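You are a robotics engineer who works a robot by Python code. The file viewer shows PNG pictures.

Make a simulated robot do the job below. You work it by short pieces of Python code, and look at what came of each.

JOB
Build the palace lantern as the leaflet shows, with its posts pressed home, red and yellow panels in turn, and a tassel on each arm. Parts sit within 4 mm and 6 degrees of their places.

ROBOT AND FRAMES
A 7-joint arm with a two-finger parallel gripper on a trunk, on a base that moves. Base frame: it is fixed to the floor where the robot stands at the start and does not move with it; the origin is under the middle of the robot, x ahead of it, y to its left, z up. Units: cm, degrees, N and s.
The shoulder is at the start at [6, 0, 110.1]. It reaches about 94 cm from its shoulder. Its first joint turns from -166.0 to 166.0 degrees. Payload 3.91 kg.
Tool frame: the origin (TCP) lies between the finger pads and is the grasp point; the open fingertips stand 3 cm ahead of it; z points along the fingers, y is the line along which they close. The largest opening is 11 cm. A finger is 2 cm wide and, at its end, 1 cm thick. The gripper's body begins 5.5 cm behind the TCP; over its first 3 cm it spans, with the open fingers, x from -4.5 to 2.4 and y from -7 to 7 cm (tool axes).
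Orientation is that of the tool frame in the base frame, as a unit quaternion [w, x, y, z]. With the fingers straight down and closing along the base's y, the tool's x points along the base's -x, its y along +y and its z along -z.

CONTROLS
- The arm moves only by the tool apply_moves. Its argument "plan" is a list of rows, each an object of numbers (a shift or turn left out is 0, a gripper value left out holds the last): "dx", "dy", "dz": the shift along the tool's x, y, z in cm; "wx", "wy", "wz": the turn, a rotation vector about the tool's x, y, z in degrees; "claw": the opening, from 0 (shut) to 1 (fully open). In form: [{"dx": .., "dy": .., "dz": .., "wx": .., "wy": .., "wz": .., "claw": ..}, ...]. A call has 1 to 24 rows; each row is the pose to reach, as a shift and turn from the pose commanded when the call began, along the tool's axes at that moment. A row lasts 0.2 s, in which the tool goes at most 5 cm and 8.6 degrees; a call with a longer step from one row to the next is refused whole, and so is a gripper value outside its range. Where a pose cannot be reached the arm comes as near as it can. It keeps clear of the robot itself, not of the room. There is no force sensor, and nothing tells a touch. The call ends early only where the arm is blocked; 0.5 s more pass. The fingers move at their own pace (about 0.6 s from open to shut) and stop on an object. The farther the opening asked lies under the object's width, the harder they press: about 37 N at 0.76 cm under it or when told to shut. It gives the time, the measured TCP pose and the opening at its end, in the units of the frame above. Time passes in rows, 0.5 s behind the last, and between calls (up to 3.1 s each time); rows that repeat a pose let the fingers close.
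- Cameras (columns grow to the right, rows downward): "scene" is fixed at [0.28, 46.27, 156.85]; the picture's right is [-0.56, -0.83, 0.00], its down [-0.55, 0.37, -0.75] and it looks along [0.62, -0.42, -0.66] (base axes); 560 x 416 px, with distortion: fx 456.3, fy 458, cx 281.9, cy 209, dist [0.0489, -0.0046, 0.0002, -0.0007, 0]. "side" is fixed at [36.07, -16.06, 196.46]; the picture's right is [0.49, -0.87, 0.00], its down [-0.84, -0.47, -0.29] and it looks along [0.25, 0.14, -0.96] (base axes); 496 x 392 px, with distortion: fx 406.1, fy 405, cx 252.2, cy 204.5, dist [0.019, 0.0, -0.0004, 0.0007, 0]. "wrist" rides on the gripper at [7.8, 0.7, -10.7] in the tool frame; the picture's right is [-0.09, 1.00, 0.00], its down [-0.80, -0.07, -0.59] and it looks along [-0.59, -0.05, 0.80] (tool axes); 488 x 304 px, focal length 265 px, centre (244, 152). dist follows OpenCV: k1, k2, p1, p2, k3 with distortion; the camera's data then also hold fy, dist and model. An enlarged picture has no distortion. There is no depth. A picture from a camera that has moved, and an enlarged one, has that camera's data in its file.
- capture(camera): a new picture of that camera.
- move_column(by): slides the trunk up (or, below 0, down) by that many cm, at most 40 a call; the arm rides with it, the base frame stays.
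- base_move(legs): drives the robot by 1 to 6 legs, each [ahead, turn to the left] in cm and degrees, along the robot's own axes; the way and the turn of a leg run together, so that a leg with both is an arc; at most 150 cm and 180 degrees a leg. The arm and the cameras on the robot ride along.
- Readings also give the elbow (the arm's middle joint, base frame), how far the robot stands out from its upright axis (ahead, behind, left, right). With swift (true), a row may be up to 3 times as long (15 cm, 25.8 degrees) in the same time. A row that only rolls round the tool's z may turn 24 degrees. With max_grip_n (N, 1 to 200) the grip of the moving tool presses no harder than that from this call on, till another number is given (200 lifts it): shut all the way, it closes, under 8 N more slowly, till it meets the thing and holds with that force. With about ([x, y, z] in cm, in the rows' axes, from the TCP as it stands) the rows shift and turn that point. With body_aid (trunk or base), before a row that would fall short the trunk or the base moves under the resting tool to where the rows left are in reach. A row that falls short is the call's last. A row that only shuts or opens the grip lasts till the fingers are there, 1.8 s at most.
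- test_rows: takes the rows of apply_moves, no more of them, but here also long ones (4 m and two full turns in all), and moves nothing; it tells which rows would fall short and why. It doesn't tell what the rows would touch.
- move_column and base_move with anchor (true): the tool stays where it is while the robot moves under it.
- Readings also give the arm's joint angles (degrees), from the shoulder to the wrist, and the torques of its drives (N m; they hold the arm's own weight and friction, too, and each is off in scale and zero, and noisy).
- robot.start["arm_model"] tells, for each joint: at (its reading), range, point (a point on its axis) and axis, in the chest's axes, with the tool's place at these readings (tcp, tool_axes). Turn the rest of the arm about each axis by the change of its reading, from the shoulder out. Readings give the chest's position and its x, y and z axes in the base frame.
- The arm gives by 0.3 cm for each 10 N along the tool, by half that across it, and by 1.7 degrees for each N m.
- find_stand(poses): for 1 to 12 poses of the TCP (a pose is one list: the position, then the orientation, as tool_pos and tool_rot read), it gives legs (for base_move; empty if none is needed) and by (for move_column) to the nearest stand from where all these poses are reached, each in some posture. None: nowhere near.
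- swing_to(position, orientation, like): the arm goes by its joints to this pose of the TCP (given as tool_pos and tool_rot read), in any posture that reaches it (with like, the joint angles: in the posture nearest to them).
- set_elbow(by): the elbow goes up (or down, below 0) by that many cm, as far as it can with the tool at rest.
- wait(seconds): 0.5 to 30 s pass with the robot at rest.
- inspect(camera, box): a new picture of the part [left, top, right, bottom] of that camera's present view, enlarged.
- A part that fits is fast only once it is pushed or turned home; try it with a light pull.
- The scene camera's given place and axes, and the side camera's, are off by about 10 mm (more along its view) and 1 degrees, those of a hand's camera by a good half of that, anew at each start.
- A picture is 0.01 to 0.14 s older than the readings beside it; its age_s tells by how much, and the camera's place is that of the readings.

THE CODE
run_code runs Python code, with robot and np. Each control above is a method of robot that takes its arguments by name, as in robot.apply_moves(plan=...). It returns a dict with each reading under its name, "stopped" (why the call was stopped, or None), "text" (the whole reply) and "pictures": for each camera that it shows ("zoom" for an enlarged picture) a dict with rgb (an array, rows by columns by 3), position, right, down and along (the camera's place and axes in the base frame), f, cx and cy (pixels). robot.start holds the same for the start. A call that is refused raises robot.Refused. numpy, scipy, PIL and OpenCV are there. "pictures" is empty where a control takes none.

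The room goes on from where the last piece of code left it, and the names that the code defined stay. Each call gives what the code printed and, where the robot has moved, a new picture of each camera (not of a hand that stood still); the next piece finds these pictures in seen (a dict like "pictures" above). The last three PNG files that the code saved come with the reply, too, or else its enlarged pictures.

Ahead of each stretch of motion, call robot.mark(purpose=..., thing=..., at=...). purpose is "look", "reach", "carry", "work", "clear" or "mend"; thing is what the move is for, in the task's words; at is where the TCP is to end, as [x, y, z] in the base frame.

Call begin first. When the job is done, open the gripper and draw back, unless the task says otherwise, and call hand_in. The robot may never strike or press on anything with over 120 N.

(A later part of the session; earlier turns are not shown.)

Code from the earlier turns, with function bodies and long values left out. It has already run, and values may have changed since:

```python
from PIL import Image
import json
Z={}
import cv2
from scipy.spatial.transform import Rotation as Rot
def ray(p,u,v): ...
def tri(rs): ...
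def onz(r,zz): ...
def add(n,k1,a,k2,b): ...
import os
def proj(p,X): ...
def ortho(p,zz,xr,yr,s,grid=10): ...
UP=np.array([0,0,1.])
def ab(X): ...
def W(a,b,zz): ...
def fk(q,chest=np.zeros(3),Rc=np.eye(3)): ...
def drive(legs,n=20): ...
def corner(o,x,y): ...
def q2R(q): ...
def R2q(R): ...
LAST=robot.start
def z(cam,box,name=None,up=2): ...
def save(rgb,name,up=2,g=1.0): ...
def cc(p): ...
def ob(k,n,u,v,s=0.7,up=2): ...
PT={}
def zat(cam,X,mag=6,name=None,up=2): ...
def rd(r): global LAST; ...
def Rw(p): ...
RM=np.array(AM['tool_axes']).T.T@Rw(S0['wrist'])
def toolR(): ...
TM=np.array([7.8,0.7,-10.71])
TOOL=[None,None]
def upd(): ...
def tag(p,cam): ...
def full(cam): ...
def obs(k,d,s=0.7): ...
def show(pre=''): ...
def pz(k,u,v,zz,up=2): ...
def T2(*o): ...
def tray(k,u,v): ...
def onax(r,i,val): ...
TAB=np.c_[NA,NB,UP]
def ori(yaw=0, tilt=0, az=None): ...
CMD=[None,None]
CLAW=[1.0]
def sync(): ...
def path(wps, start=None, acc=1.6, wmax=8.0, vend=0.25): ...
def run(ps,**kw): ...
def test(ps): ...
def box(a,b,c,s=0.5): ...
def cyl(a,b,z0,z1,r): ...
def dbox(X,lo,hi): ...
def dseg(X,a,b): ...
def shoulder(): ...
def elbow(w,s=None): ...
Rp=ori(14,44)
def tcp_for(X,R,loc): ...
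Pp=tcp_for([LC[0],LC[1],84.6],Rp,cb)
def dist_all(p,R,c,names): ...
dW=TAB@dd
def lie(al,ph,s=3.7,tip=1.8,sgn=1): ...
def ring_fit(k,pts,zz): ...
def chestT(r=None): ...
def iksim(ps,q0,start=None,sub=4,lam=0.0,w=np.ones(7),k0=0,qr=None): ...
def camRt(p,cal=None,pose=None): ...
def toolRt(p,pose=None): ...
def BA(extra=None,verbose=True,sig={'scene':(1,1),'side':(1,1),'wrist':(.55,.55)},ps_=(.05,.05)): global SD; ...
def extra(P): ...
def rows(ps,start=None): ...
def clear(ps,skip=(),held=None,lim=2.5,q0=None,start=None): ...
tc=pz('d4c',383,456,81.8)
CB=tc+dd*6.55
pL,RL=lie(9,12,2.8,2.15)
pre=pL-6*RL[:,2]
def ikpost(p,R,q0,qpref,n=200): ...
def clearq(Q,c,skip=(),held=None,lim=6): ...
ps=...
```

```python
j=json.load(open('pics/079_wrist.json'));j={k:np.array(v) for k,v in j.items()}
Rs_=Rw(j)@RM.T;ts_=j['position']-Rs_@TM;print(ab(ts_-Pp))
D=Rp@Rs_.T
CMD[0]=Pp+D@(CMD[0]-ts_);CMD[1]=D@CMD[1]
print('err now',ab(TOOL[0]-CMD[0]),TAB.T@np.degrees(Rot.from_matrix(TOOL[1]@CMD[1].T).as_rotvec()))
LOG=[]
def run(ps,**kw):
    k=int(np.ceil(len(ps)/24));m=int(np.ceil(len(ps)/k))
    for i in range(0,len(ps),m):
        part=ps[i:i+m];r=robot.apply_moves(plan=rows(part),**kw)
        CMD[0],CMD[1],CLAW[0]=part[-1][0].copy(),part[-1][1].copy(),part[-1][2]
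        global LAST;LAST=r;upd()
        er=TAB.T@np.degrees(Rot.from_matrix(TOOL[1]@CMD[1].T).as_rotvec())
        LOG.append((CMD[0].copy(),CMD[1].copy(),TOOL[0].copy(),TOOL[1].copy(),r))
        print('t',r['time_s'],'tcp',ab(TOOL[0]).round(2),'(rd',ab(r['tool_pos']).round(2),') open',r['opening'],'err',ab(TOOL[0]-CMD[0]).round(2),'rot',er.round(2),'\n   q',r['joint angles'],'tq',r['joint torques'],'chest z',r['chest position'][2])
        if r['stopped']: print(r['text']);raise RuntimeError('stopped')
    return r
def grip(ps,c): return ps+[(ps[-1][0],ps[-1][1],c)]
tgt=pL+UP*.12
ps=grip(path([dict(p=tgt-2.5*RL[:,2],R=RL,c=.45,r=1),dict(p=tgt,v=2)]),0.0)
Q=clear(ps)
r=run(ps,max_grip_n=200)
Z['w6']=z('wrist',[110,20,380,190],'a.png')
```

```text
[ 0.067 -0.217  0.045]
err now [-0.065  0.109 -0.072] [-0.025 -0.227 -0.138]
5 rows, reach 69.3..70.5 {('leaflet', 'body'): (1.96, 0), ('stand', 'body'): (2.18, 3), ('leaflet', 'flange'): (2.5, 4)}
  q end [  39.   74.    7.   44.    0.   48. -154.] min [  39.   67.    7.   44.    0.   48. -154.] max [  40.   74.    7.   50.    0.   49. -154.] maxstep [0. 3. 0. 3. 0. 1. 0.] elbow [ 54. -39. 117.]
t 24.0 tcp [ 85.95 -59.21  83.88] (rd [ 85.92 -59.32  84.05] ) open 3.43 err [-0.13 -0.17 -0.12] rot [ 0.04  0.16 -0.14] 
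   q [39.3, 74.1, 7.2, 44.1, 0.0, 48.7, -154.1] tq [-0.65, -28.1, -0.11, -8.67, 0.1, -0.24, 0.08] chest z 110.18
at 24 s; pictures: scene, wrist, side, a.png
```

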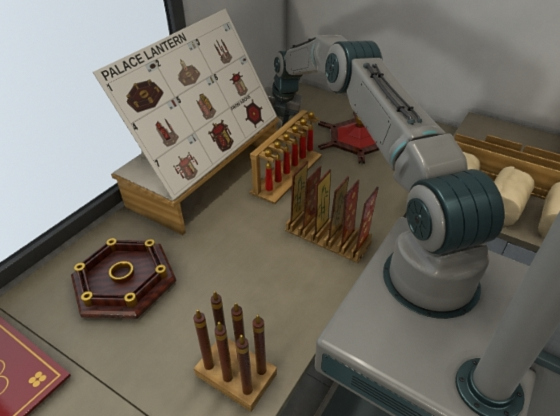

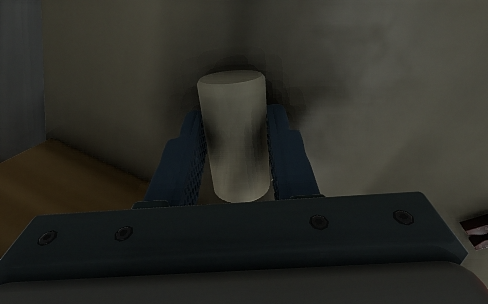

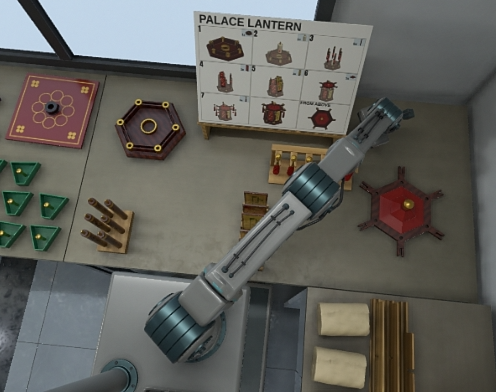

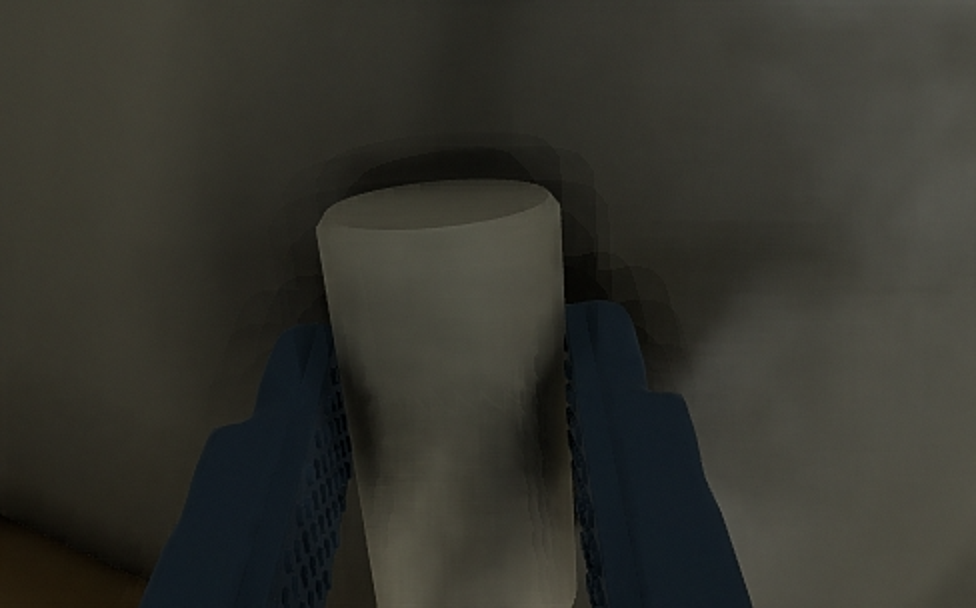

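```python
robot.mark(purpose='mend',thing='candle',at=W(58,-6,84).tolist())
ps=path([dict(p=CMD[0]-3.5*RL[:,2]+W(0,-.3,0),v=1.5)],acc=1)
r=run(ps)
Z['w7']=z('wrist',[110,20,380,190],'a.png')
```

```text
t 25.4 tcp [ 85.15 -59.15  87.36] (rd [ 85.16 -59.25  87.43] ) open 3.43 err [-0.05  0.02 -0.01] rot [ 0.08  0.18 -0.19] 
   q [39.2, 69.2, 5.3, 48.7, 2.4, 49.0, -155.3] tq [-0.89, -28.61, -0.38, -8.89, 0.15, -0.3, 0.08] chest z 110.19
at 25 s; pictures: scene, wrist, side, a.png
```

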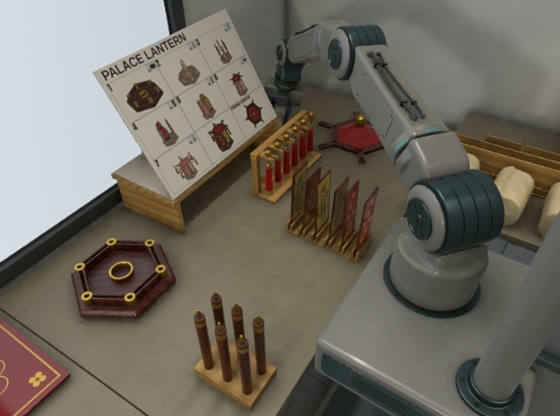

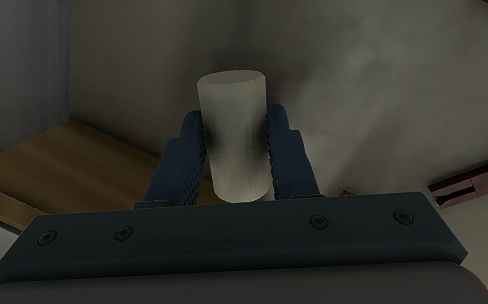

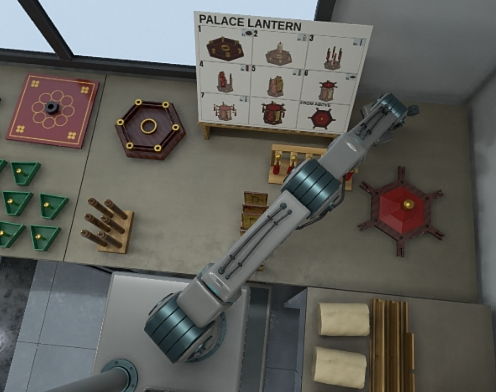

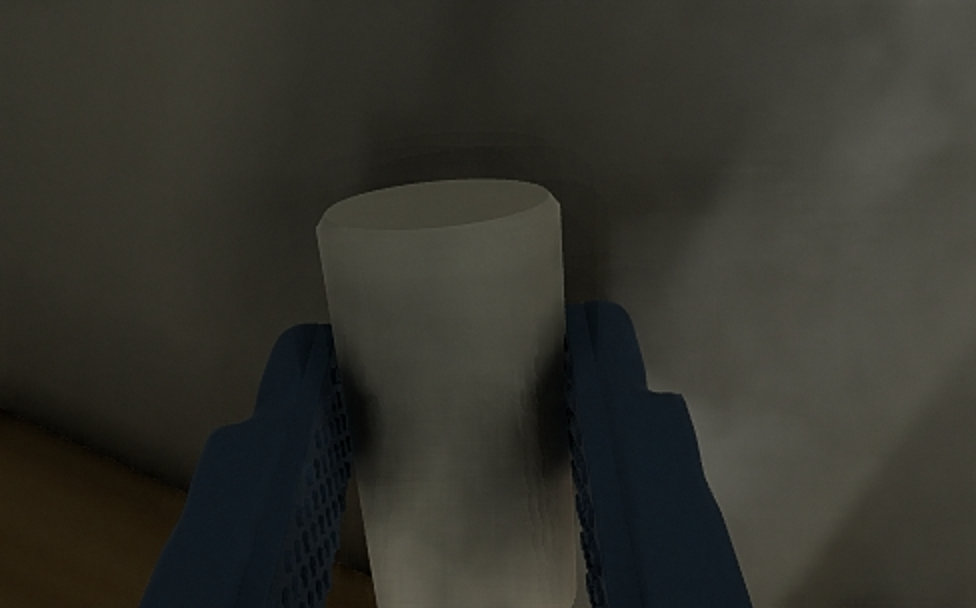

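```python
tp_,tR_=LOG[-2][2],LOG[-2][3];ZT=80.1
cb=tR_.T@(W(87.85,-61.65,ZT+1.8)-tp_);cb[1]=0;cd=tR_.T@dW;cd[1]=0;cd/=np.linalg.norm(cd);print(cb,cd,np.degrees(np.arcsin(cd[2])))
al=np.degrees(np.arcsin(cd[2]));R1=ori(15,-al);CB2=W(54.5,-6.5,ZT+1.8)
p1=CB2-R1@cb
ps=path([dict(p=pL-12*RL[:,2]+W(0,-1.5,0),r=4,v=4),dict(p=W(77,-61,104),R=ori(105,10,0),r=8,v=4.5),dict(p=W(66,-28,106),R=ori(55,0),r=12,v=4.8),dict(p=p1+UP*16+W(1,-2,0),R=R1,r=9,v=4.8),dict(p=p1+UP*3,r=1,v=4),dict(p=p1+UP*.1,v=1.2)],acc=1.5)
held=(cb-cd*1.5,cb-cd*8,2.1)
Q=clear(ps,held=held);print(ab(p1))
```

```text
[2.668 0.    2.511] [0.988 0.    0.155] 8.92593573662638
25 rows, reach 36.9..69.5 {('stand', 'held'): (1.42, 2), ('leaflet', 'held'): (1.62, 2)}
  q end [-19.  38.  -2. 131.   5.  20.  -3.] min [ -20.   13.   -8.   49.   -1.   20. -156.] max [ 43.  68.   6. 132.   5.  62.  -2.] maxstep [ 6.  7.  2. 11.  1.  6. 14.] elbow [ 50.  -7. 138.]
[57.422 -5.717 83.967]
at 25 s; pictures: none, as the robot has not moved
```

```python
ps=path([dict(p=pL-12*RL[:,2]+W(0,-3.5,0),r=4,v=4.5),dict(p=W(77,-61,103.5),R=ori(105,10,0),r=8,v=4.8),dict(p=W(66,-28,105),R=ori(55,0),r=12,v=4.9),dict(p=p1+UP*16+W(1,-2,0),R=R1,r=9,v=4.9),dict(p=p1+UP*2,r=1,v=4.5),dict(p=p1+UP*.1,v=1.3)],acc=1.6)
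Q=clear(ps,held=held)
if len(ps)<=24:
    robot.mark(purpose='mend',thing='candle',at=p1.tolist())
    r=run(ps)
    Z['w8']=z('wrist',[110,20,380,190],'a.png')
    Z['s8']=zat('scene',CB2+W(3,0,2),5,'b.png')
```

```text
23 rows, reach 36.9..69.6 {('stand', 'held'): (2.07, 0)}
  q end [-20.  38.  -3. 131.   6.  20.  -4.] min [ -20.   13.   -9.   49.   -0.   20. -157.] max [ 43.  69.   6. 132.   6.  61.  -4.] maxstep [ 6.  8.  2. 11.  2.  7. 14.] elbow [ 50.  -7. 138.]
t 30.3 tcp [57.34 -5.72 84.05] (rd [57.3  -5.75 84.07] ) open 3.43 err [-0.08 -0.   -0.02] rot [ 0.07 -0.05 -0.04] 
   q [-19.0, 37.5, -1.7, 131.3, 3.9, 20.1, -2.0] tq [-0.46, -14.59, -0.76, -3.7, 0.14, 0.22, 0.01] chest z 110.02
at 30 s; pictures: scene, wrist, side, a.png, b.png
```

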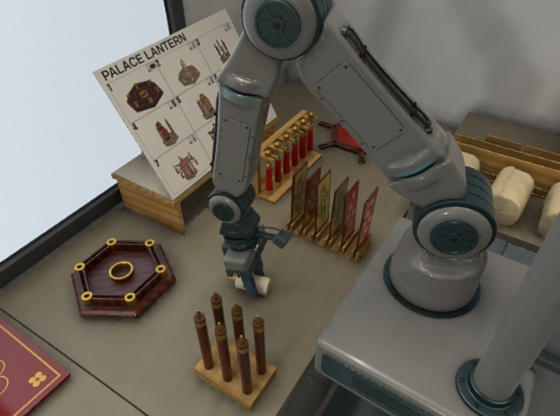

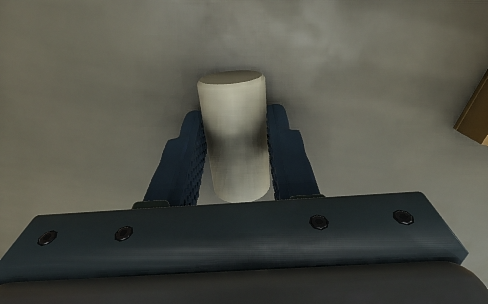

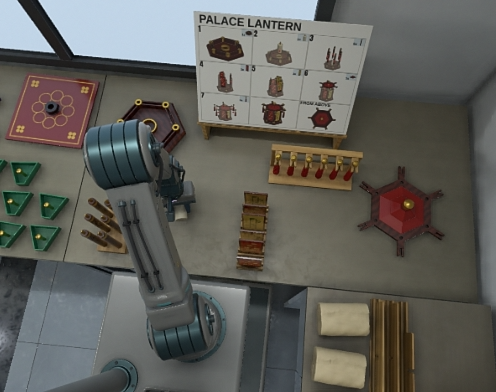

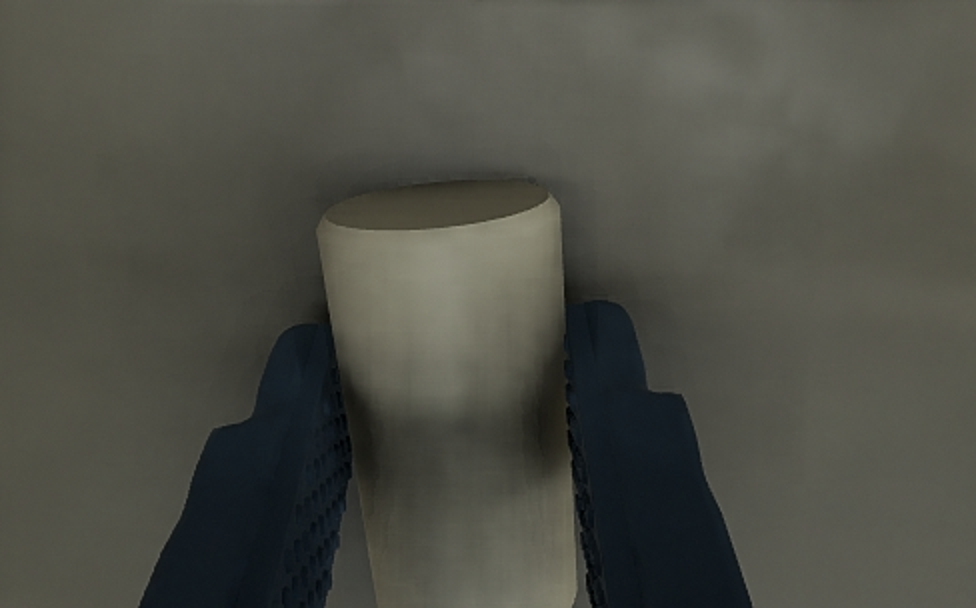

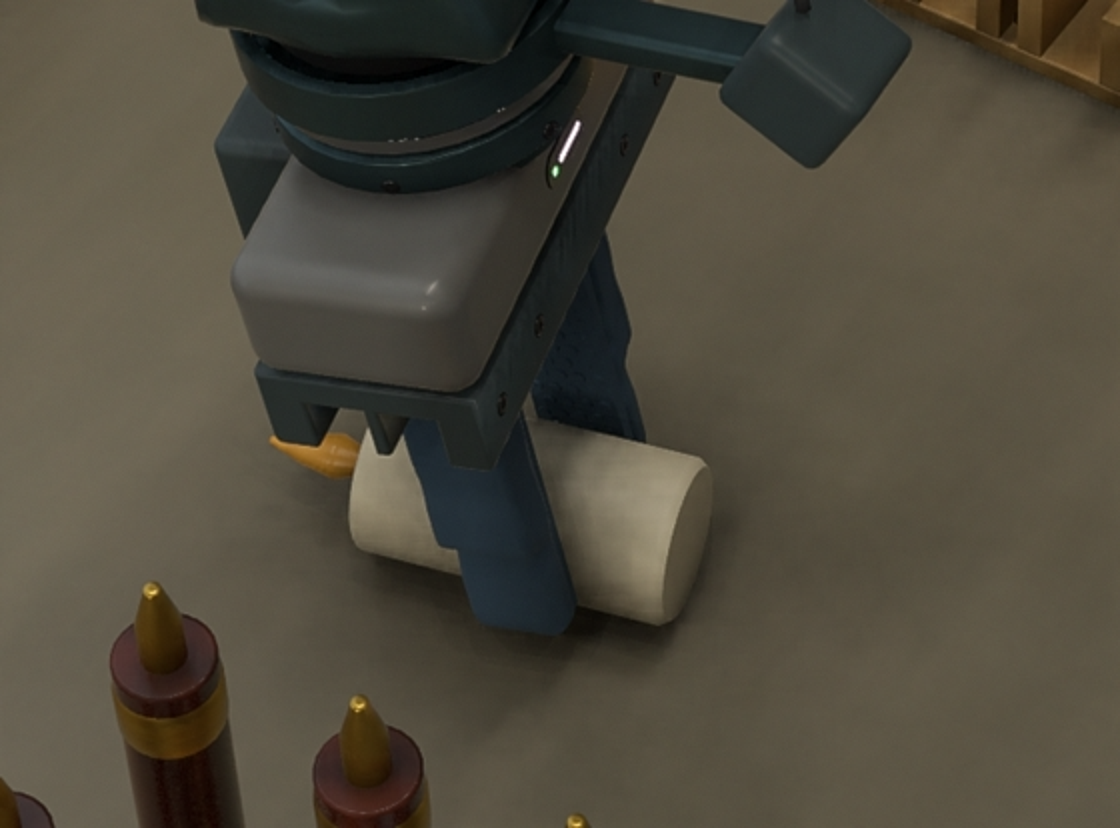

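```python
obs('s8',{'t:s4':(502,404),'t:s3':(538,325),'t:s2':(623,145),'t:s1':(657,77),'cb2':(686,545)},1.5);obs('w8',dict(cb2=(437,205)),1.2)
BA(extra);show('cb2');show('S');show('rk')
d2=R1@cd;R2=ori(15,-38)
cb2=PT['cb2'].copy();cb2[2]=ZT+1.8
p2=cb2-d2*4.2-1.85*R2[:,2]
ps=[(CMD[0].copy(),CMD[1].copy(),.39)]
CL=CLAW[0];CLAW[0]=.39
ps+=path([dict(p=(CMD[0]+p2)/2+UP*.5,R=ori(15,-23),r=2),dict(p=p2,R=R2)],wmax=7)
CLAW[0]=CL
ps=grip(ps,0.0)
Q=clear(ps,lim=4);print(rows(ps))
```

```text
scene [-0.473 -0.548 -0.489 -0.301 -0.108  0.579] +- [0.163 0.144 0.094 0.08  0.093 0.051]
side [0.546 0.117 0.242 0.029 0.107 0.217] +- [0.184 0.227 0.124 0.12  0.09  0.068]
wrist [ 0.386 -0.059 -0.121  0.052  0.264  0.003] +- [0.021 0.065 0.071 0.109 0.092 0.075]
rms 0.42241979726649936 [('w1t', 'T4', [3.2, 1.5])]
{0.0: [0.04, 0.01, 0.03, 0.01, 0.0, -0.0], 4.9: [-0.04, -0.04, 0.0, -0.01, -0.02, -0.01], 7.8: [0.0, 0.0, -0.0, 0.0, -0.0, 0.0], 15.8: [-0.02, 0.01, -0.04, 0.0, 0.01, 0.0], 30.3: [0.02, 0.02, 0.01, -0.0, 0.0, -0.0]}
cb2 [54.228 -6.526 81.748] [0.084 0.059 0.161]
S0 [89.542  3.061 84.639] [0.078 0.068 0.085]
S1 [82.158 -1.14  84.637] [0.073 0.061 0.084]
S2 [74.822  3.151 84.626] [0.067 0.061 0.086]
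S3 [74.871 11.643 84.63 ] [0.067 0.067 0.086]
S4 [82.256 15.851 84.632] [0.071 0.073 0.085]
S5 [89.592 11.558 84.64 ] [0.076 0.074 0.086]
S6 [82.207  7.35  83.796] [0.071 0.067 0.09 ]
rkL [ 68.484 -30.713  80.611] [0.122 0.08  0.272]
rkR [ 68.341 -55.627  80.72 ] [0.113 0.065 0.119]
7 rows, reach 37.2..49.4 {}
  q end [-19.  51.  -2. 107.   3.  59.  -1.] min [-19.  38.  -2. 107.   3.  20.  -2.] max [-19.  51.  -2. 131.   4.  59.  -1.] maxstep [ 0.  4.  0.  6.  0. 10.  0.] elbow [ 56.  -6. 131.]
[{'dx': 0.0, 'dy': 0.0, 'dz': 0.0, 'wx': 0.0, 'wy': 0.0, 'wz': 0.0, 'claw': 0.39}, {'dx': -0.2870982982007706, 'dy': 0.00659734541806502, 'dz': -0.08794143394839476, 'wx': -5.954762870884736e-16, 'wy': 4.092480026398821, 'wz': -6.376419136847409e-18}, {'dx': -0.7790233986400825, 'dy': 0.017765124467447536, 'dz': -0.1990233270980933, 'wx': -2.623632302073219e-15, 'wy': 11.055514763257483, 'wz': 6.757082100301311e-15}, {'dx': -1.2912635041446274, 'dy': 0.02865050829383117, 'dz': -0.09875055359345496, 'wx': -6.397617148250707e-15, 'wy': 18.03794514005168, 'wz': 1.4021512011282532e-14}, {'dx': -1.8195925917411313, 'dy': 0.039215863244406526, 'dz': 0.19689874291616533, 'wx': -8.304098698085975e-15, 'wy': 25.00097987691034, 'wz': 6.780890422418645e-15}, {'dx': -2.129823250454156, 'dy': 0.04537662384792022, 'dz': 0.38302745615580164, 'wx': -7.108086934075698e-15, 'wy': 29.07406426337363, 'wz': 7.274655637928519e-15}, {'dx': -2.129823250454156, 'dy': 0.04537662384792022, 'dz': 0.38302745615580164, 'wx': -7.108086934075698e-15, 'wy': 29.07406426337363, 'wz': 7.274655637928519e-15, 'claw': 0.0}]
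at 30 s; pictures: none, as the robot has not moved
```

```python
robot.mark(purpose='mend',thing='candle',at=p2.tolist())
r=run(ps)
Z['w9']=z('wrist',[110,20,380,190],'a.png')
Z['s9']=zat('scene',CB2+W(3,0,2),5,'b.png')
```

```text
t 32.7 tcp [59.37 -5.14 83.25] (rd [59.44 -5.13 83.4 ] ) open 3.43 err [-0.02  0.   -0.11] rot [-0.03  0.12 -0.09] 
   q [-20.0, 51.4, -3.7, 107.3, 4.1, 59.6, -2.4] tq [-0.53, -20.02, -1.46, -4.06, 0.02, 0.82, 0.04] chest z 109.92
at 33 s; pictures: scene, wrist, side, a.png, b.png
```

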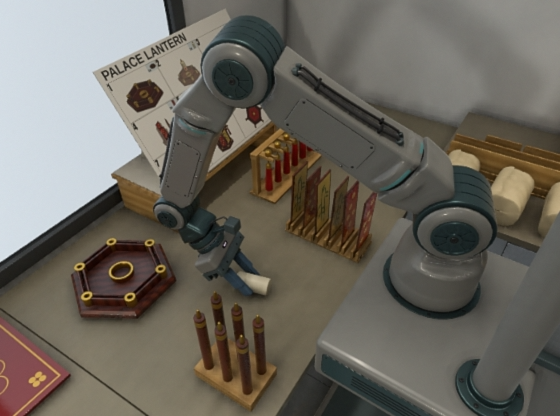

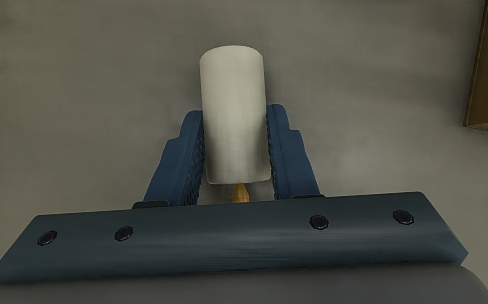

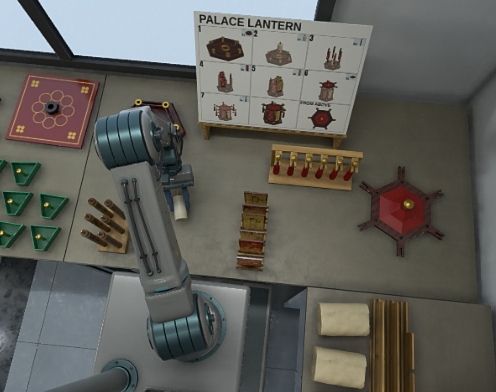

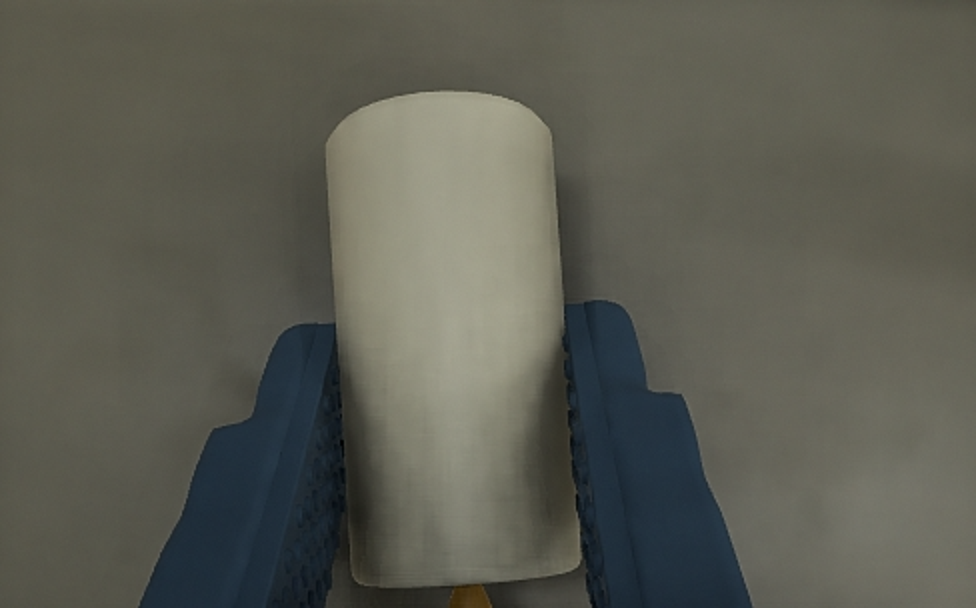

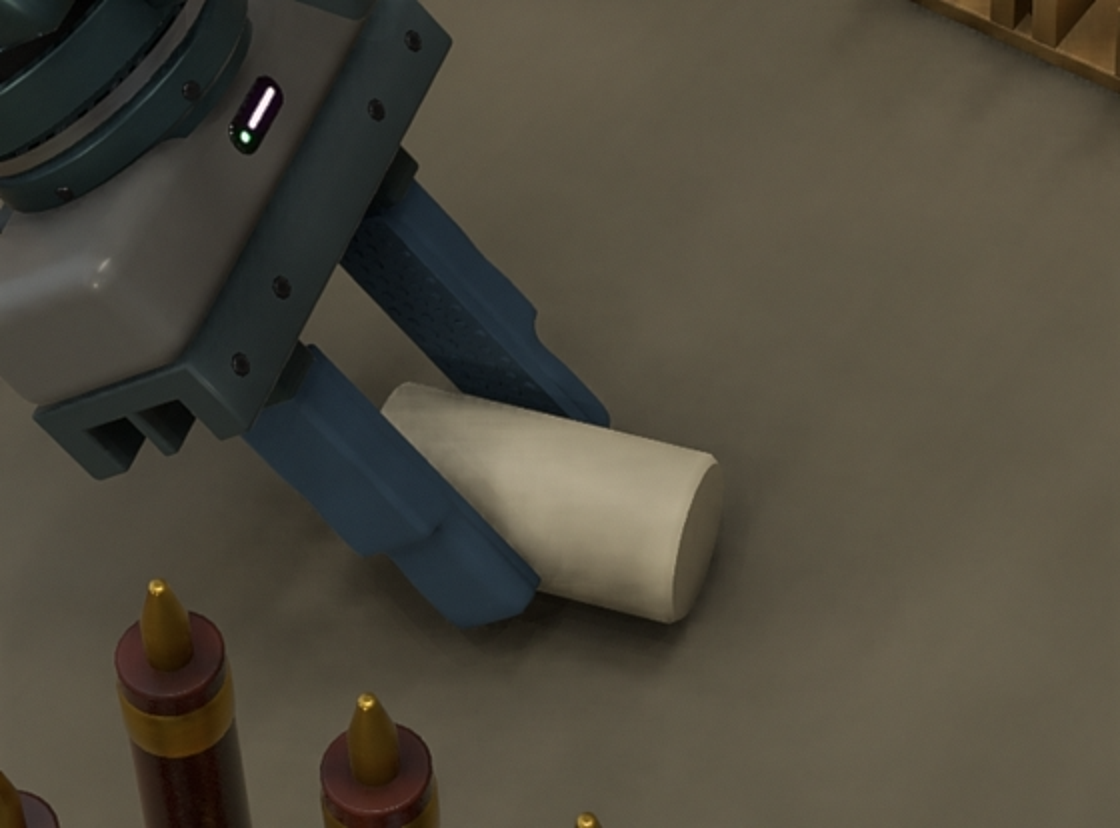

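```python
obs('s9',{'t:s4':(240,364),'t:s3':(282,288),'t:s2':(376,110),'t:s1':(413,41)},1.0)
BA(extra);show('S')
cbw=pz('s9',696,541,ZT+1.8);print(cbw)
cb=TOOL[1].T@(TAB@cbw-TOOL[0]);print(cb);cb[1]=0;cd=TOOL[1].T@d2;cd[1]=0;cd/=np.linalg.norm(cd);al=np.degrees(np.arcsin(cd[2]));print(al)
LC=np.mean([PT['S%d'%i] for i in range(6)],0)
for yw in(15,20,24):
    Rp=ori(yw,90-al);Pp=tcp_for([LC[0],LC[1],84.7],Rp,cb)
    ps=path([dict(p=CMD[0]+W(1,.3,5),R=ori(15,-33),r=3,v=3),dict(p=W(72,1,94),R=ori(yw,15),r=6),dict(p=Pp+UP*5,R=Rp,r=3),dict(p=Pp,v=2)],acc=1.3)
    Q=clear(ps,held=(cb-cd*1.8,cb-cd*8,2.1))
```

```text
scene [-0.449 -0.542 -0.513 -0.301 -0.092  0.551] +- [0.158 0.139 0.091 0.08  0.091 0.047]
side [0.49  0.129 0.224 0.008 0.131 0.208] +- [0.18  0.224 0.124 0.117 0.088 0.067]
wrist [ 0.382 -0.064 -0.184  0.076  0.262 -0.008] +- [0.021 0.058 0.055 0.107 0.092 0.074]
rms 0.41970756911774476 [('w1t', 'T4', [3.2, 1.4])]
{0.0: [0.04, 0.0, 0.03, 0.01, 0.0, -0.0], 4.9: [-0.05, -0.03, -0.01, -0.01, -0.02, -0.0], 7.8: [0.0, 0.0, 0.0, 0.0, -0.0, 0.0], 15.8: [-0.03, 0.02, -0.04, 0.0, 0.01, 0.0], 30.3: [-0.0, 0.02, -0.01, -0.0, 0.0, -0.0], 32.7: [0.04, -0.0, 0.04, 0.0, 0.0, -0.0]}
S0 [89.471  3.058 84.639] [0.066 0.061 0.075]
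S1 [82.09  -1.144 84.639] [0.063 0.054 0.074]
S2 [74.755  3.145 84.627] [0.057 0.053 0.076]
S3 [74.803 11.636 84.631] [0.056 0.058 0.076]
S4 [82.185 15.844 84.632] [0.059 0.064 0.075]
S5 [89.521 11.552 84.639] [0.065 0.066 0.076]
S6 [82.138  7.345 83.796] [0.06  0.059 0.081]
[54.112 -6.44  81.9  ]
[3.426 0.1   4.404]
38.127032578801014
16 rows, reach 43.5..49.1 {}
  q end [-33.  44.  -9. 117.   8. -32.   5.] min [-33.  30. -10. 108.   4. -32.  -2.] max [-20.  50.  -4. 119.   8.  59.   5.] maxstep [ 2.  5.  2.  1.  1. 10.  1.] elbow [ 50.  -0. 135.]
16 rows, reach 43.3..49.1 {}
  q end [-22.  44.   2. 118.   4. -33.  -3.] min [-22.  30.  -4. 108.   4. -33.  -5.] max [-20.  50.   2. 120.   5.  59.  -2.] maxstep [ 0.  5.  1.  1.  0. 10.  0.] elbow [ 52.  -5. 135.]
16 rows, reach 43.4..49.1 {}
  q end [-13.  44.  10. 118.   2. -33. -10.] min [-21.  30.  -4. 108.   2. -33. -11.] max [-13.  50.  11. 120.   6.  59.  -2.] maxstep [ 2.  5.  3.  1.  1. 10.  1.] elbow [ 54.  -8. 135.]
at 33 s; pictures: none, as the robot has not moved
```

```python
Rp=ori(19,90-al);Pp=tcp_for([LC[0],LC[1],84.8],Rp,cb)
ps=path([dict(p=CMD[0]+W(1,.3,5),R=ori(15,-33),r=3,v=3),dict(p=W(72,1,94),R=ori(19,15),r=6),dict(p=Pp+UP*5,R=Rp,r=3),dict(p=Pp,v=2)],acc=1.2)
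robot.mark(purpose='carry',thing='candle',at=tcp_for([LC[0],LC[1],82.3],Rp,cb).tolist())
r=run(ps)
Z['w10']=z('wrist',[110,0,380,170],'a.png')
Z['s10']=zat('scene',LC+UP*2,6,'b.png')
Z['d10']=zat('side',LC+UP*2,6,'c.png')
```

```text
t 36.2 tcp [80.81  6.8  90.26] (rd [80.9   6.79 90.34] ) open 3.43 err [-0.05 -0.11  0.04] rot [-0.06  0.24 -0.27] 
   q [-24.7, 43.6, -1.2, 117.7, 4.9, -33.0, -0.8] tq [-0.03, -19.68, -1.04, -5.52, -0.1, -0.9, 0.1] chest z 109.92
at 36 s; pictures: scene, wrist, side, a.png, b.png, c.png
```

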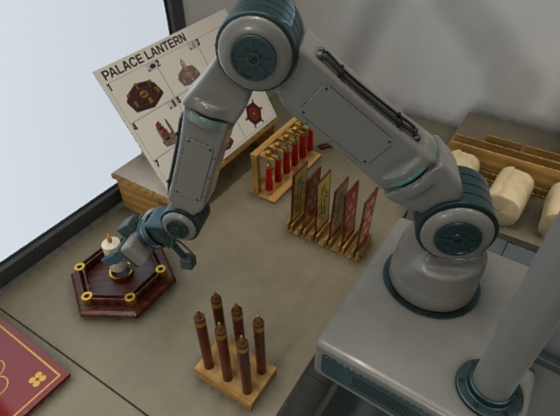

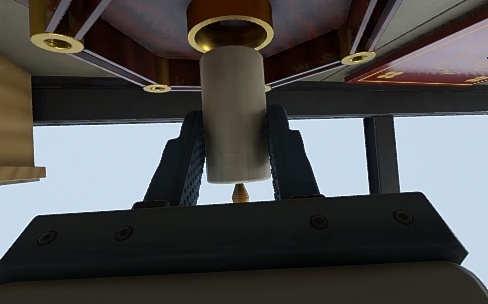

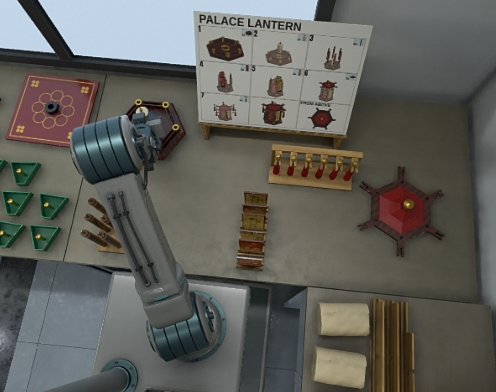

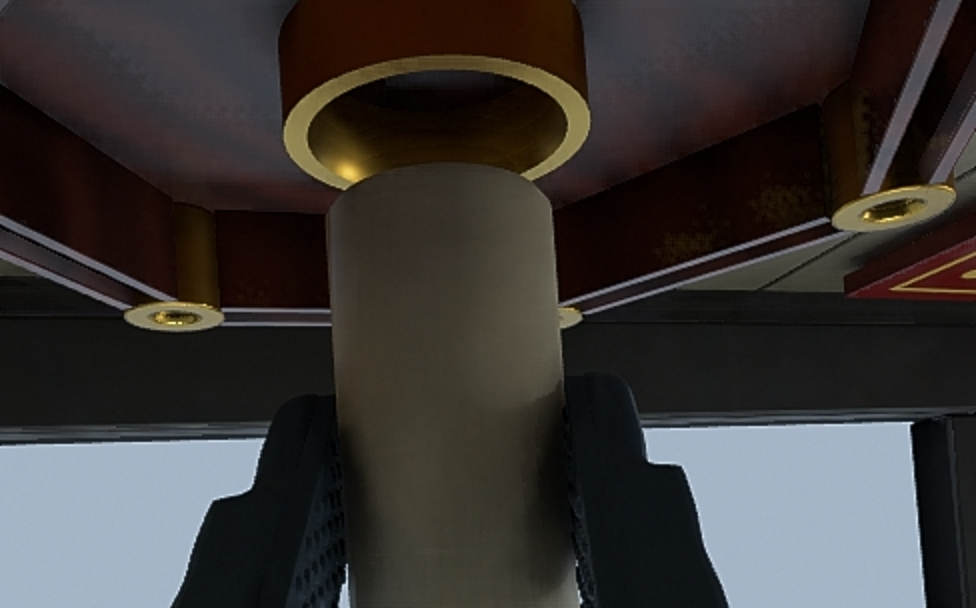

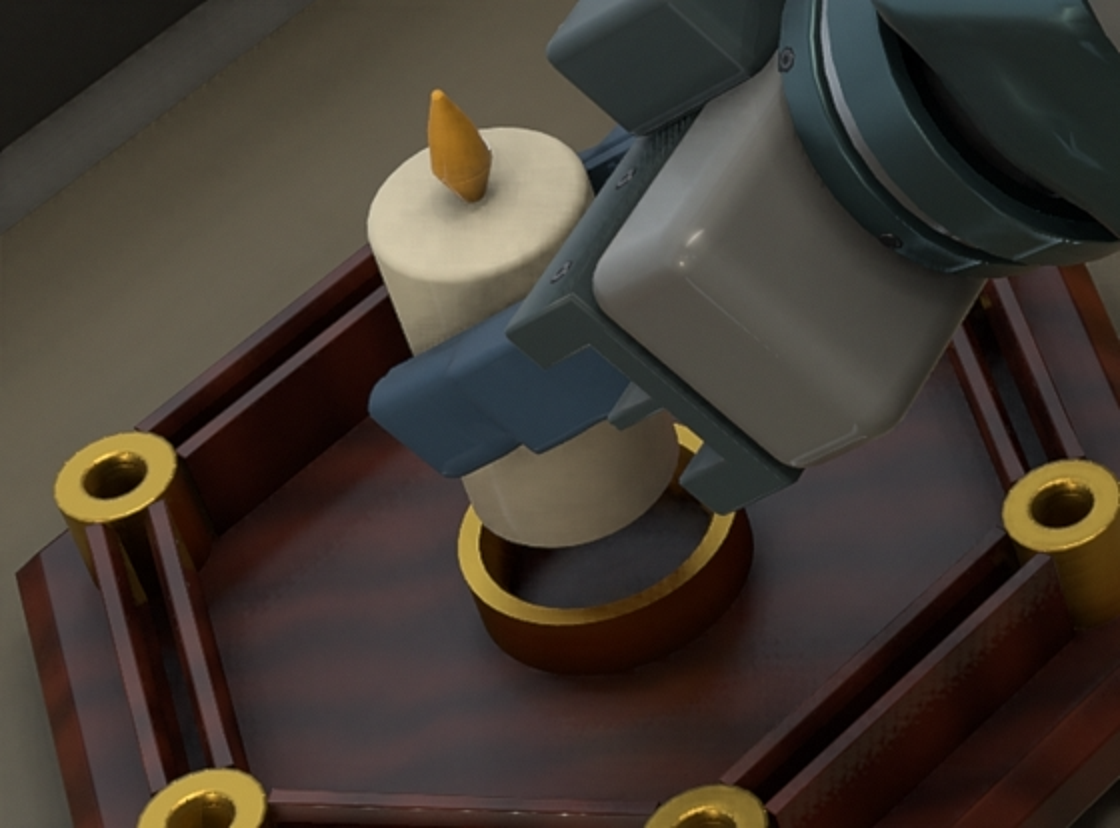

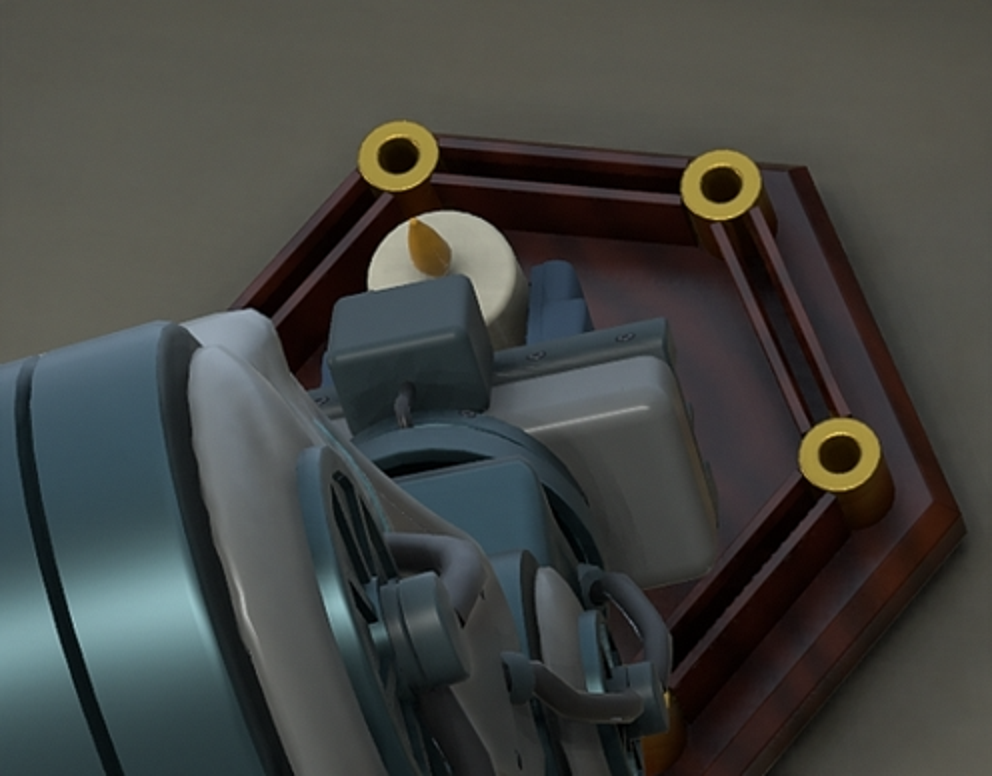

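```python
obs('w10',dict(S0=(173,316),S4=(893,207)),0.8)
obs('s10',dict(S5=(115,477),S2=(1061,505)),0.7);obs('d10',dict(S5=(398,156),S0=(720,185),S1=(840,455)),0.7)
BA(extra);LC=np.mean([PT['S%d'%i] for i in range(6)],0);print(ab(LC))
def circ(c,r,n=UP,m=72):
    n=np.array(n)/np.linalg.norm(n);u=np.cross(n,[1,0.1,0]);u/=np.linalg.norm(u);v=np.cross(n,u);t=np.linspace(0,2*np.pi,m)
    return np.array(c)+r*(np.outer(np.cos(t),u)+np.outer(np.sin(t),v))
def over(p,curves,name,up=2,g=0.8,crop=None):
    if isinstance(p,str): p=Z[p]
    im=cv2.resize((255*(p['rgb']/255.)**g).astype('u1'),None,fx=up,fy=up,interpolation=cv2.INTER_CUBIC)
    cols=[(0,255,0),(0,255,255),(255,0,255),(255,255,255)]
    for i,c in enumerate(curves):
        col=cols[0]
        if isinstance(c,tuple): c,col=c[0],cols[c[1]]
        uv=proj(cc(p),c)*up-0.5
        if len(uv)==1: cv2.drawMarker(im,tuple(int(round(x)) for x in uv[0]),col,cv2.MARKER_CROSS,9,1)
        else: cv2.polylines(im,[np.round(uv*16).astype('i4')],False,col,1,cv2.LINE_AA,4)
    if crop: im=im[crop[1]:crop[3],crop[0]:crop[2]]
    if name: Image.fromarray(im).save(name)
    return im
B=TOOL[0]+TOOL[1]@cb;dn=TOOL[1]@cd;print(ab(B),ab(dn),'flame',T2(('s10',437,91),('d10',413,218)),ab(B-dn*9.2))
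cv=[circ(PT['S6'],2.0),circ(PT['S6'],2.43),(circ(B,1.68,dn),1),(circ(B-dn*.13,1.8,dn),1),(circ(B-dn*6.4,1.8,dn),1)]+[circ(PT['S%d'%i],r_) for i in range(6) for r_ in(.52,1.06)]
over('w10',cv,'a.png');over('s10',cv,'b.png');
```

```text
scene [-0.421 -0.46  -0.44  -0.283 -0.099  0.53 ] +- [0.151 0.135 0.084 0.079 0.087 0.045]
side [0.459 0.167 0.3   0.014 0.156 0.185] +- [0.178 0.216 0.116 0.113 0.087 0.063]
wrist [ 0.384 -0.101 -0.122  0.062  0.239 -0.028] +- [0.02  0.056 0.051 0.106 0.09  0.071]
rms 0.42196826024544204 [('w1t', 'T4', [3.2, 1.4])]
{0.0: [0.04, 0.0, 0.03, 0.0, 0.0, -0.0], 4.9: [-0.06, -0.04, -0.02, -0.01, -0.01, 0.0], 7.8: [-0.0, 0.0, -0.0, 0.0, 0.0, 0.0], 15.8: [-0.08, -0.02, -0.09, -0.0, 0.01, 0.0], 30.3: [-0.01, 0.01, -0.01, -0.0, 0.0, -0.0], 32.7: [0.04, 0.01, 0.03, -0.0, 0.0, -0.0], 36.2: [0.05, 0.04, 0.04, 0.01, -0.0, -0.0]}
[82.121  7.335 84.544]
[82.062  7.223 84.836] [-0.004 -0.001 -1.   ] flame (array([82.347,  7.275, 94.343]), array([0.021, 0.021])) [82.101  7.232 94.036]
at 36 s; pictures: a.png, b.png
```

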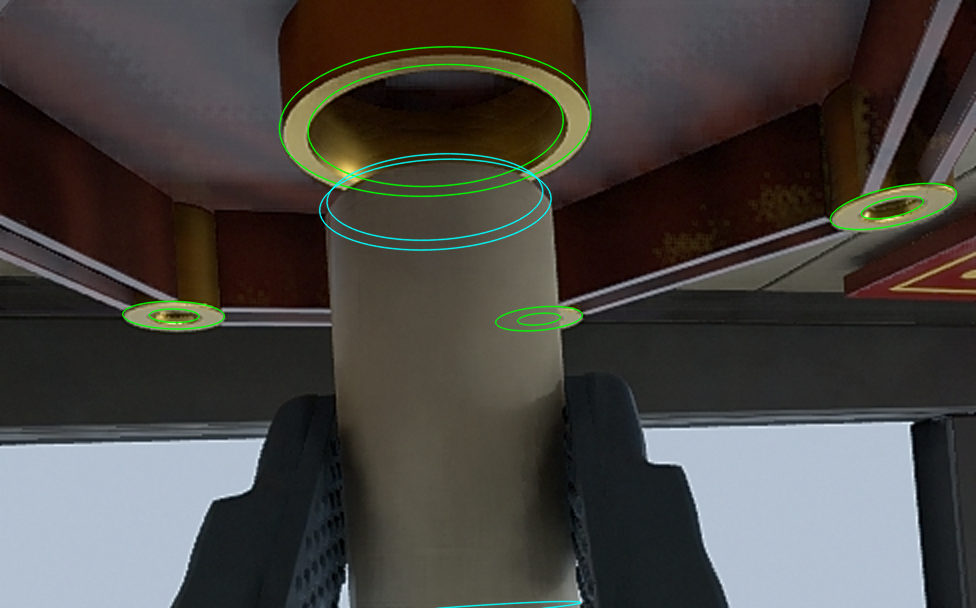

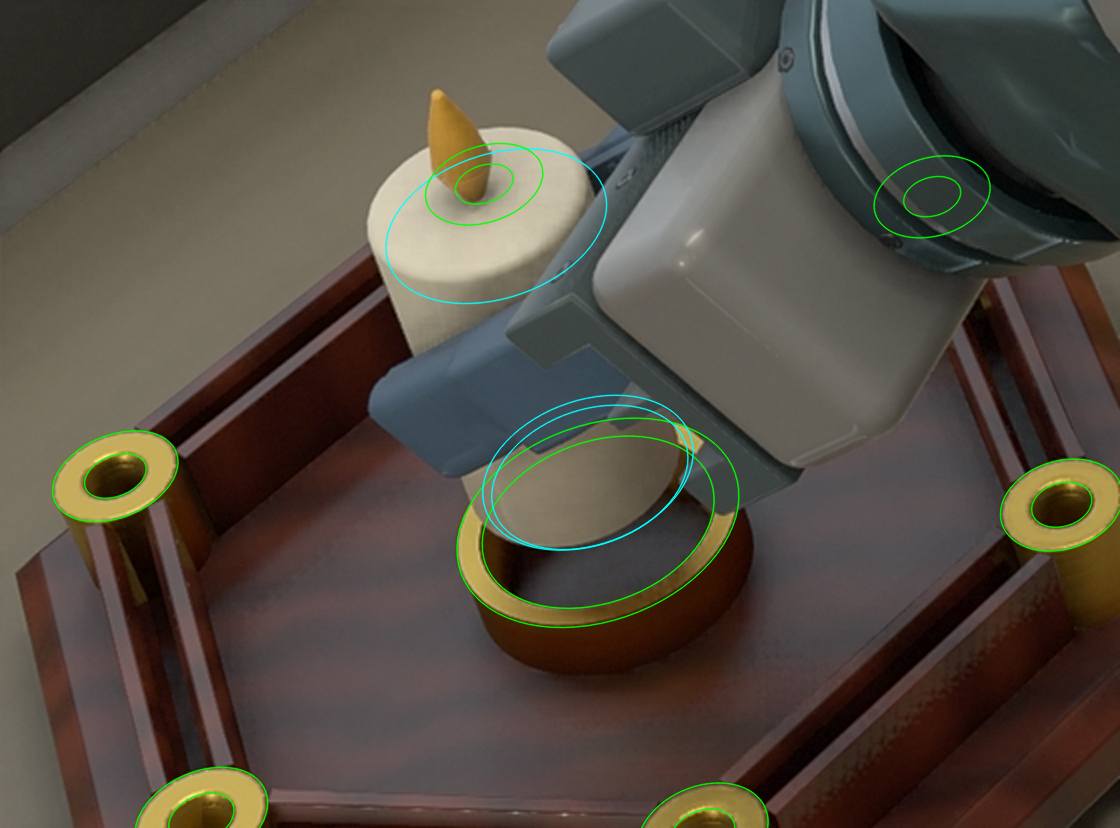

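```python
show('P')
zt=PT['P5'][2]
print('top centre',T2(('sc_posts',607,371),('si_posts',219,483)),T2(('sc_posts',709,243),('si_posts',398,501)))
print('block',T2(('sc_posts',663,768),('si_posts',351,670)),T2(('sc_posts',829,528),('si_posts',651,700)))
print('dia',np.linalg.norm(pz('sc_posts',569,371,zt-1.5)-pz('sc_posts',645,371,zt-1.5)),np.linalg.norm(pz('si_posts',181,483,zt-1.5)-pz('si_posts',257,483,zt-1.5)))
ps=path([dict(p=CMD[0]+W(-.19,-.02,-.6),r=.5,v=1),dict(p=CMD[0]+W(-.19,-.02,-2.65),v=1)],acc=.8)
r=run(ps)
Z['w11']=z('wrist',[110,0,380,170],'a.png')
Z['s11']=zat('scene',LC+UP*2,6,'b.png')
```

```text
P0 [53.189  9.738 98.63 ] [0.052 0.055 0.074]
P1 [48.989  9.77  98.627] [0.051 0.057 0.074]
P2 [44.795  9.776 98.626] [0.05  0.059 0.075]
P3 [53.196 13.928 98.632] [0.053 0.057 0.074]
P4 [49.018 13.938 98.629] [0.052 0.059 0.075]
P5 [44.828 13.981 98.632] [0.051 0.061 0.076]
top centre (array([44.808, 13.994, 96.787]), array([0.039, 0.039])) (array([44.802,  9.809, 96.713]), array([0.031, 0.031]))
block (array([42.851, 15.844, 82.303]), array([0.042, 0.042])) (array([42.842,  7.882, 82.256]), array([0.018, 0.018]))
dia 1.7603473685224145 1.7564739085127001
t 37.5 tcp [80.73  6.84 87.9 ] (rd [80.67  6.75 87.83] ) open 3.43 err [ 0.06 -0.05  0.33] rot [-0.02 -0.16 -0.29] 
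   q [-24.7, 47.1, -1.1, 117.1, 4.9, -36.2, -0.7] tq [-1.18, -17.61, -1.62, -3.95, 0.08, -0.36, 0.07] chest z 109.94
at 37 s; pictures: scene, wrist, side, a.png, b.png
```

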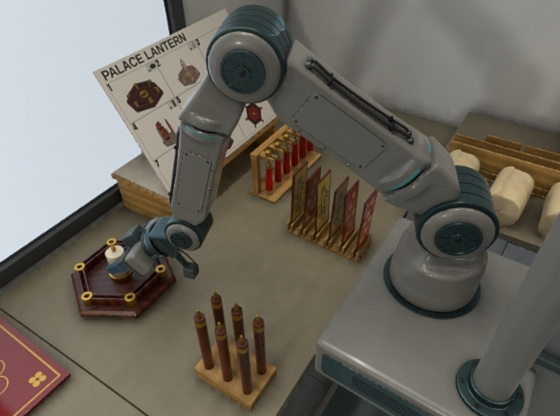

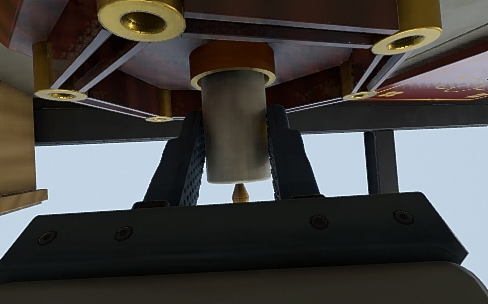

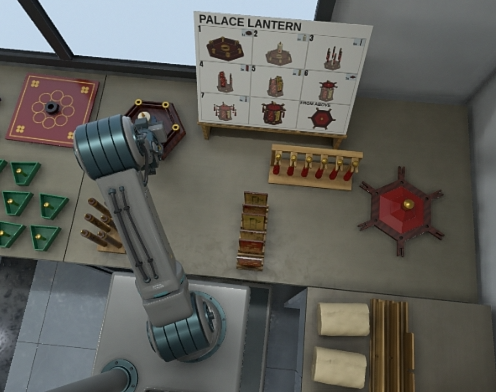

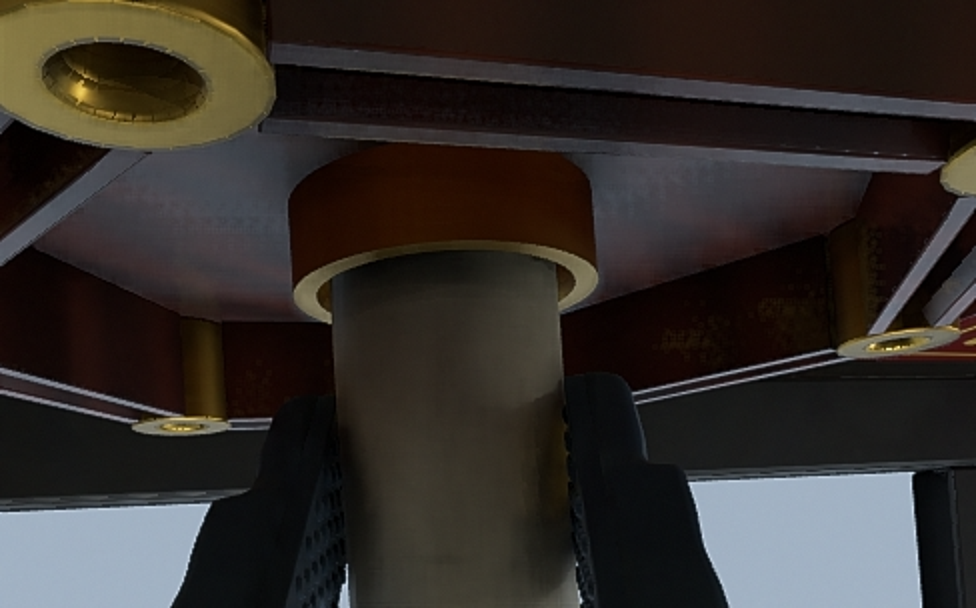

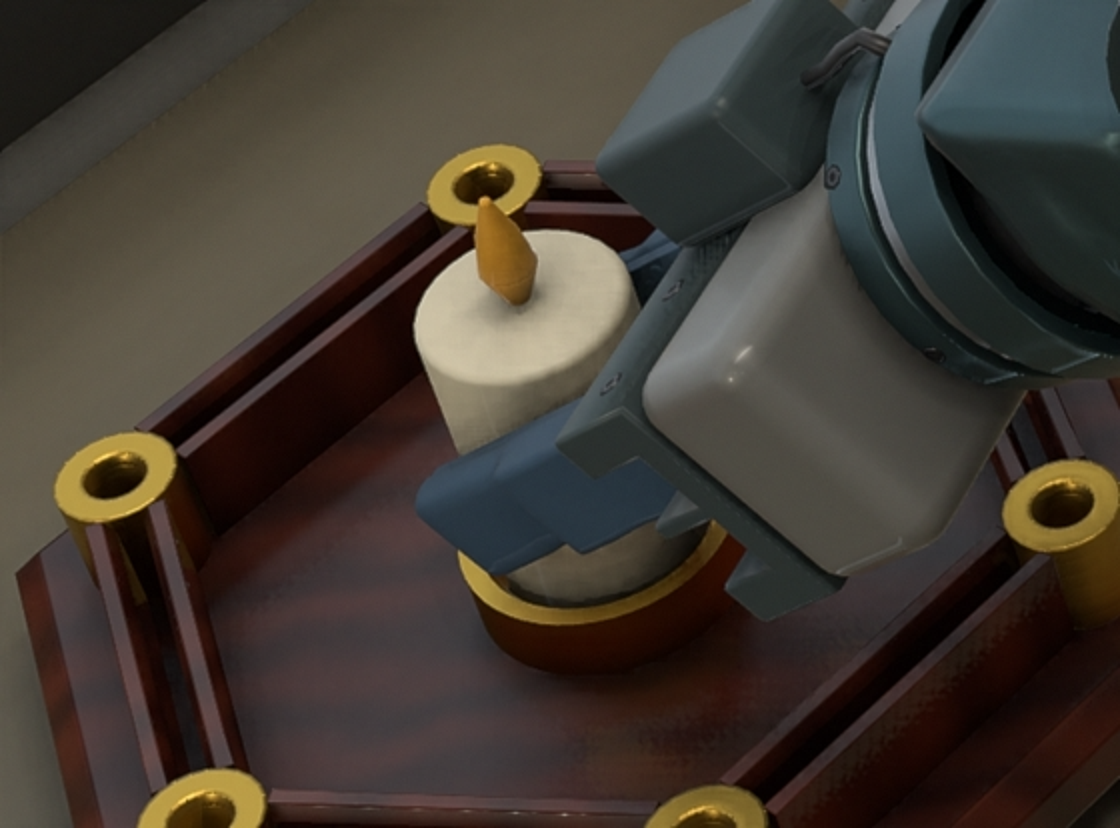

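```python
Z['w11a']=z('wrist',[20,0,200,112],'a.png');Z['w11b']=z('wrist',[308,0,488,112],'b.png')
```

```text
at 37 s; pictures: a.png, b.png
```

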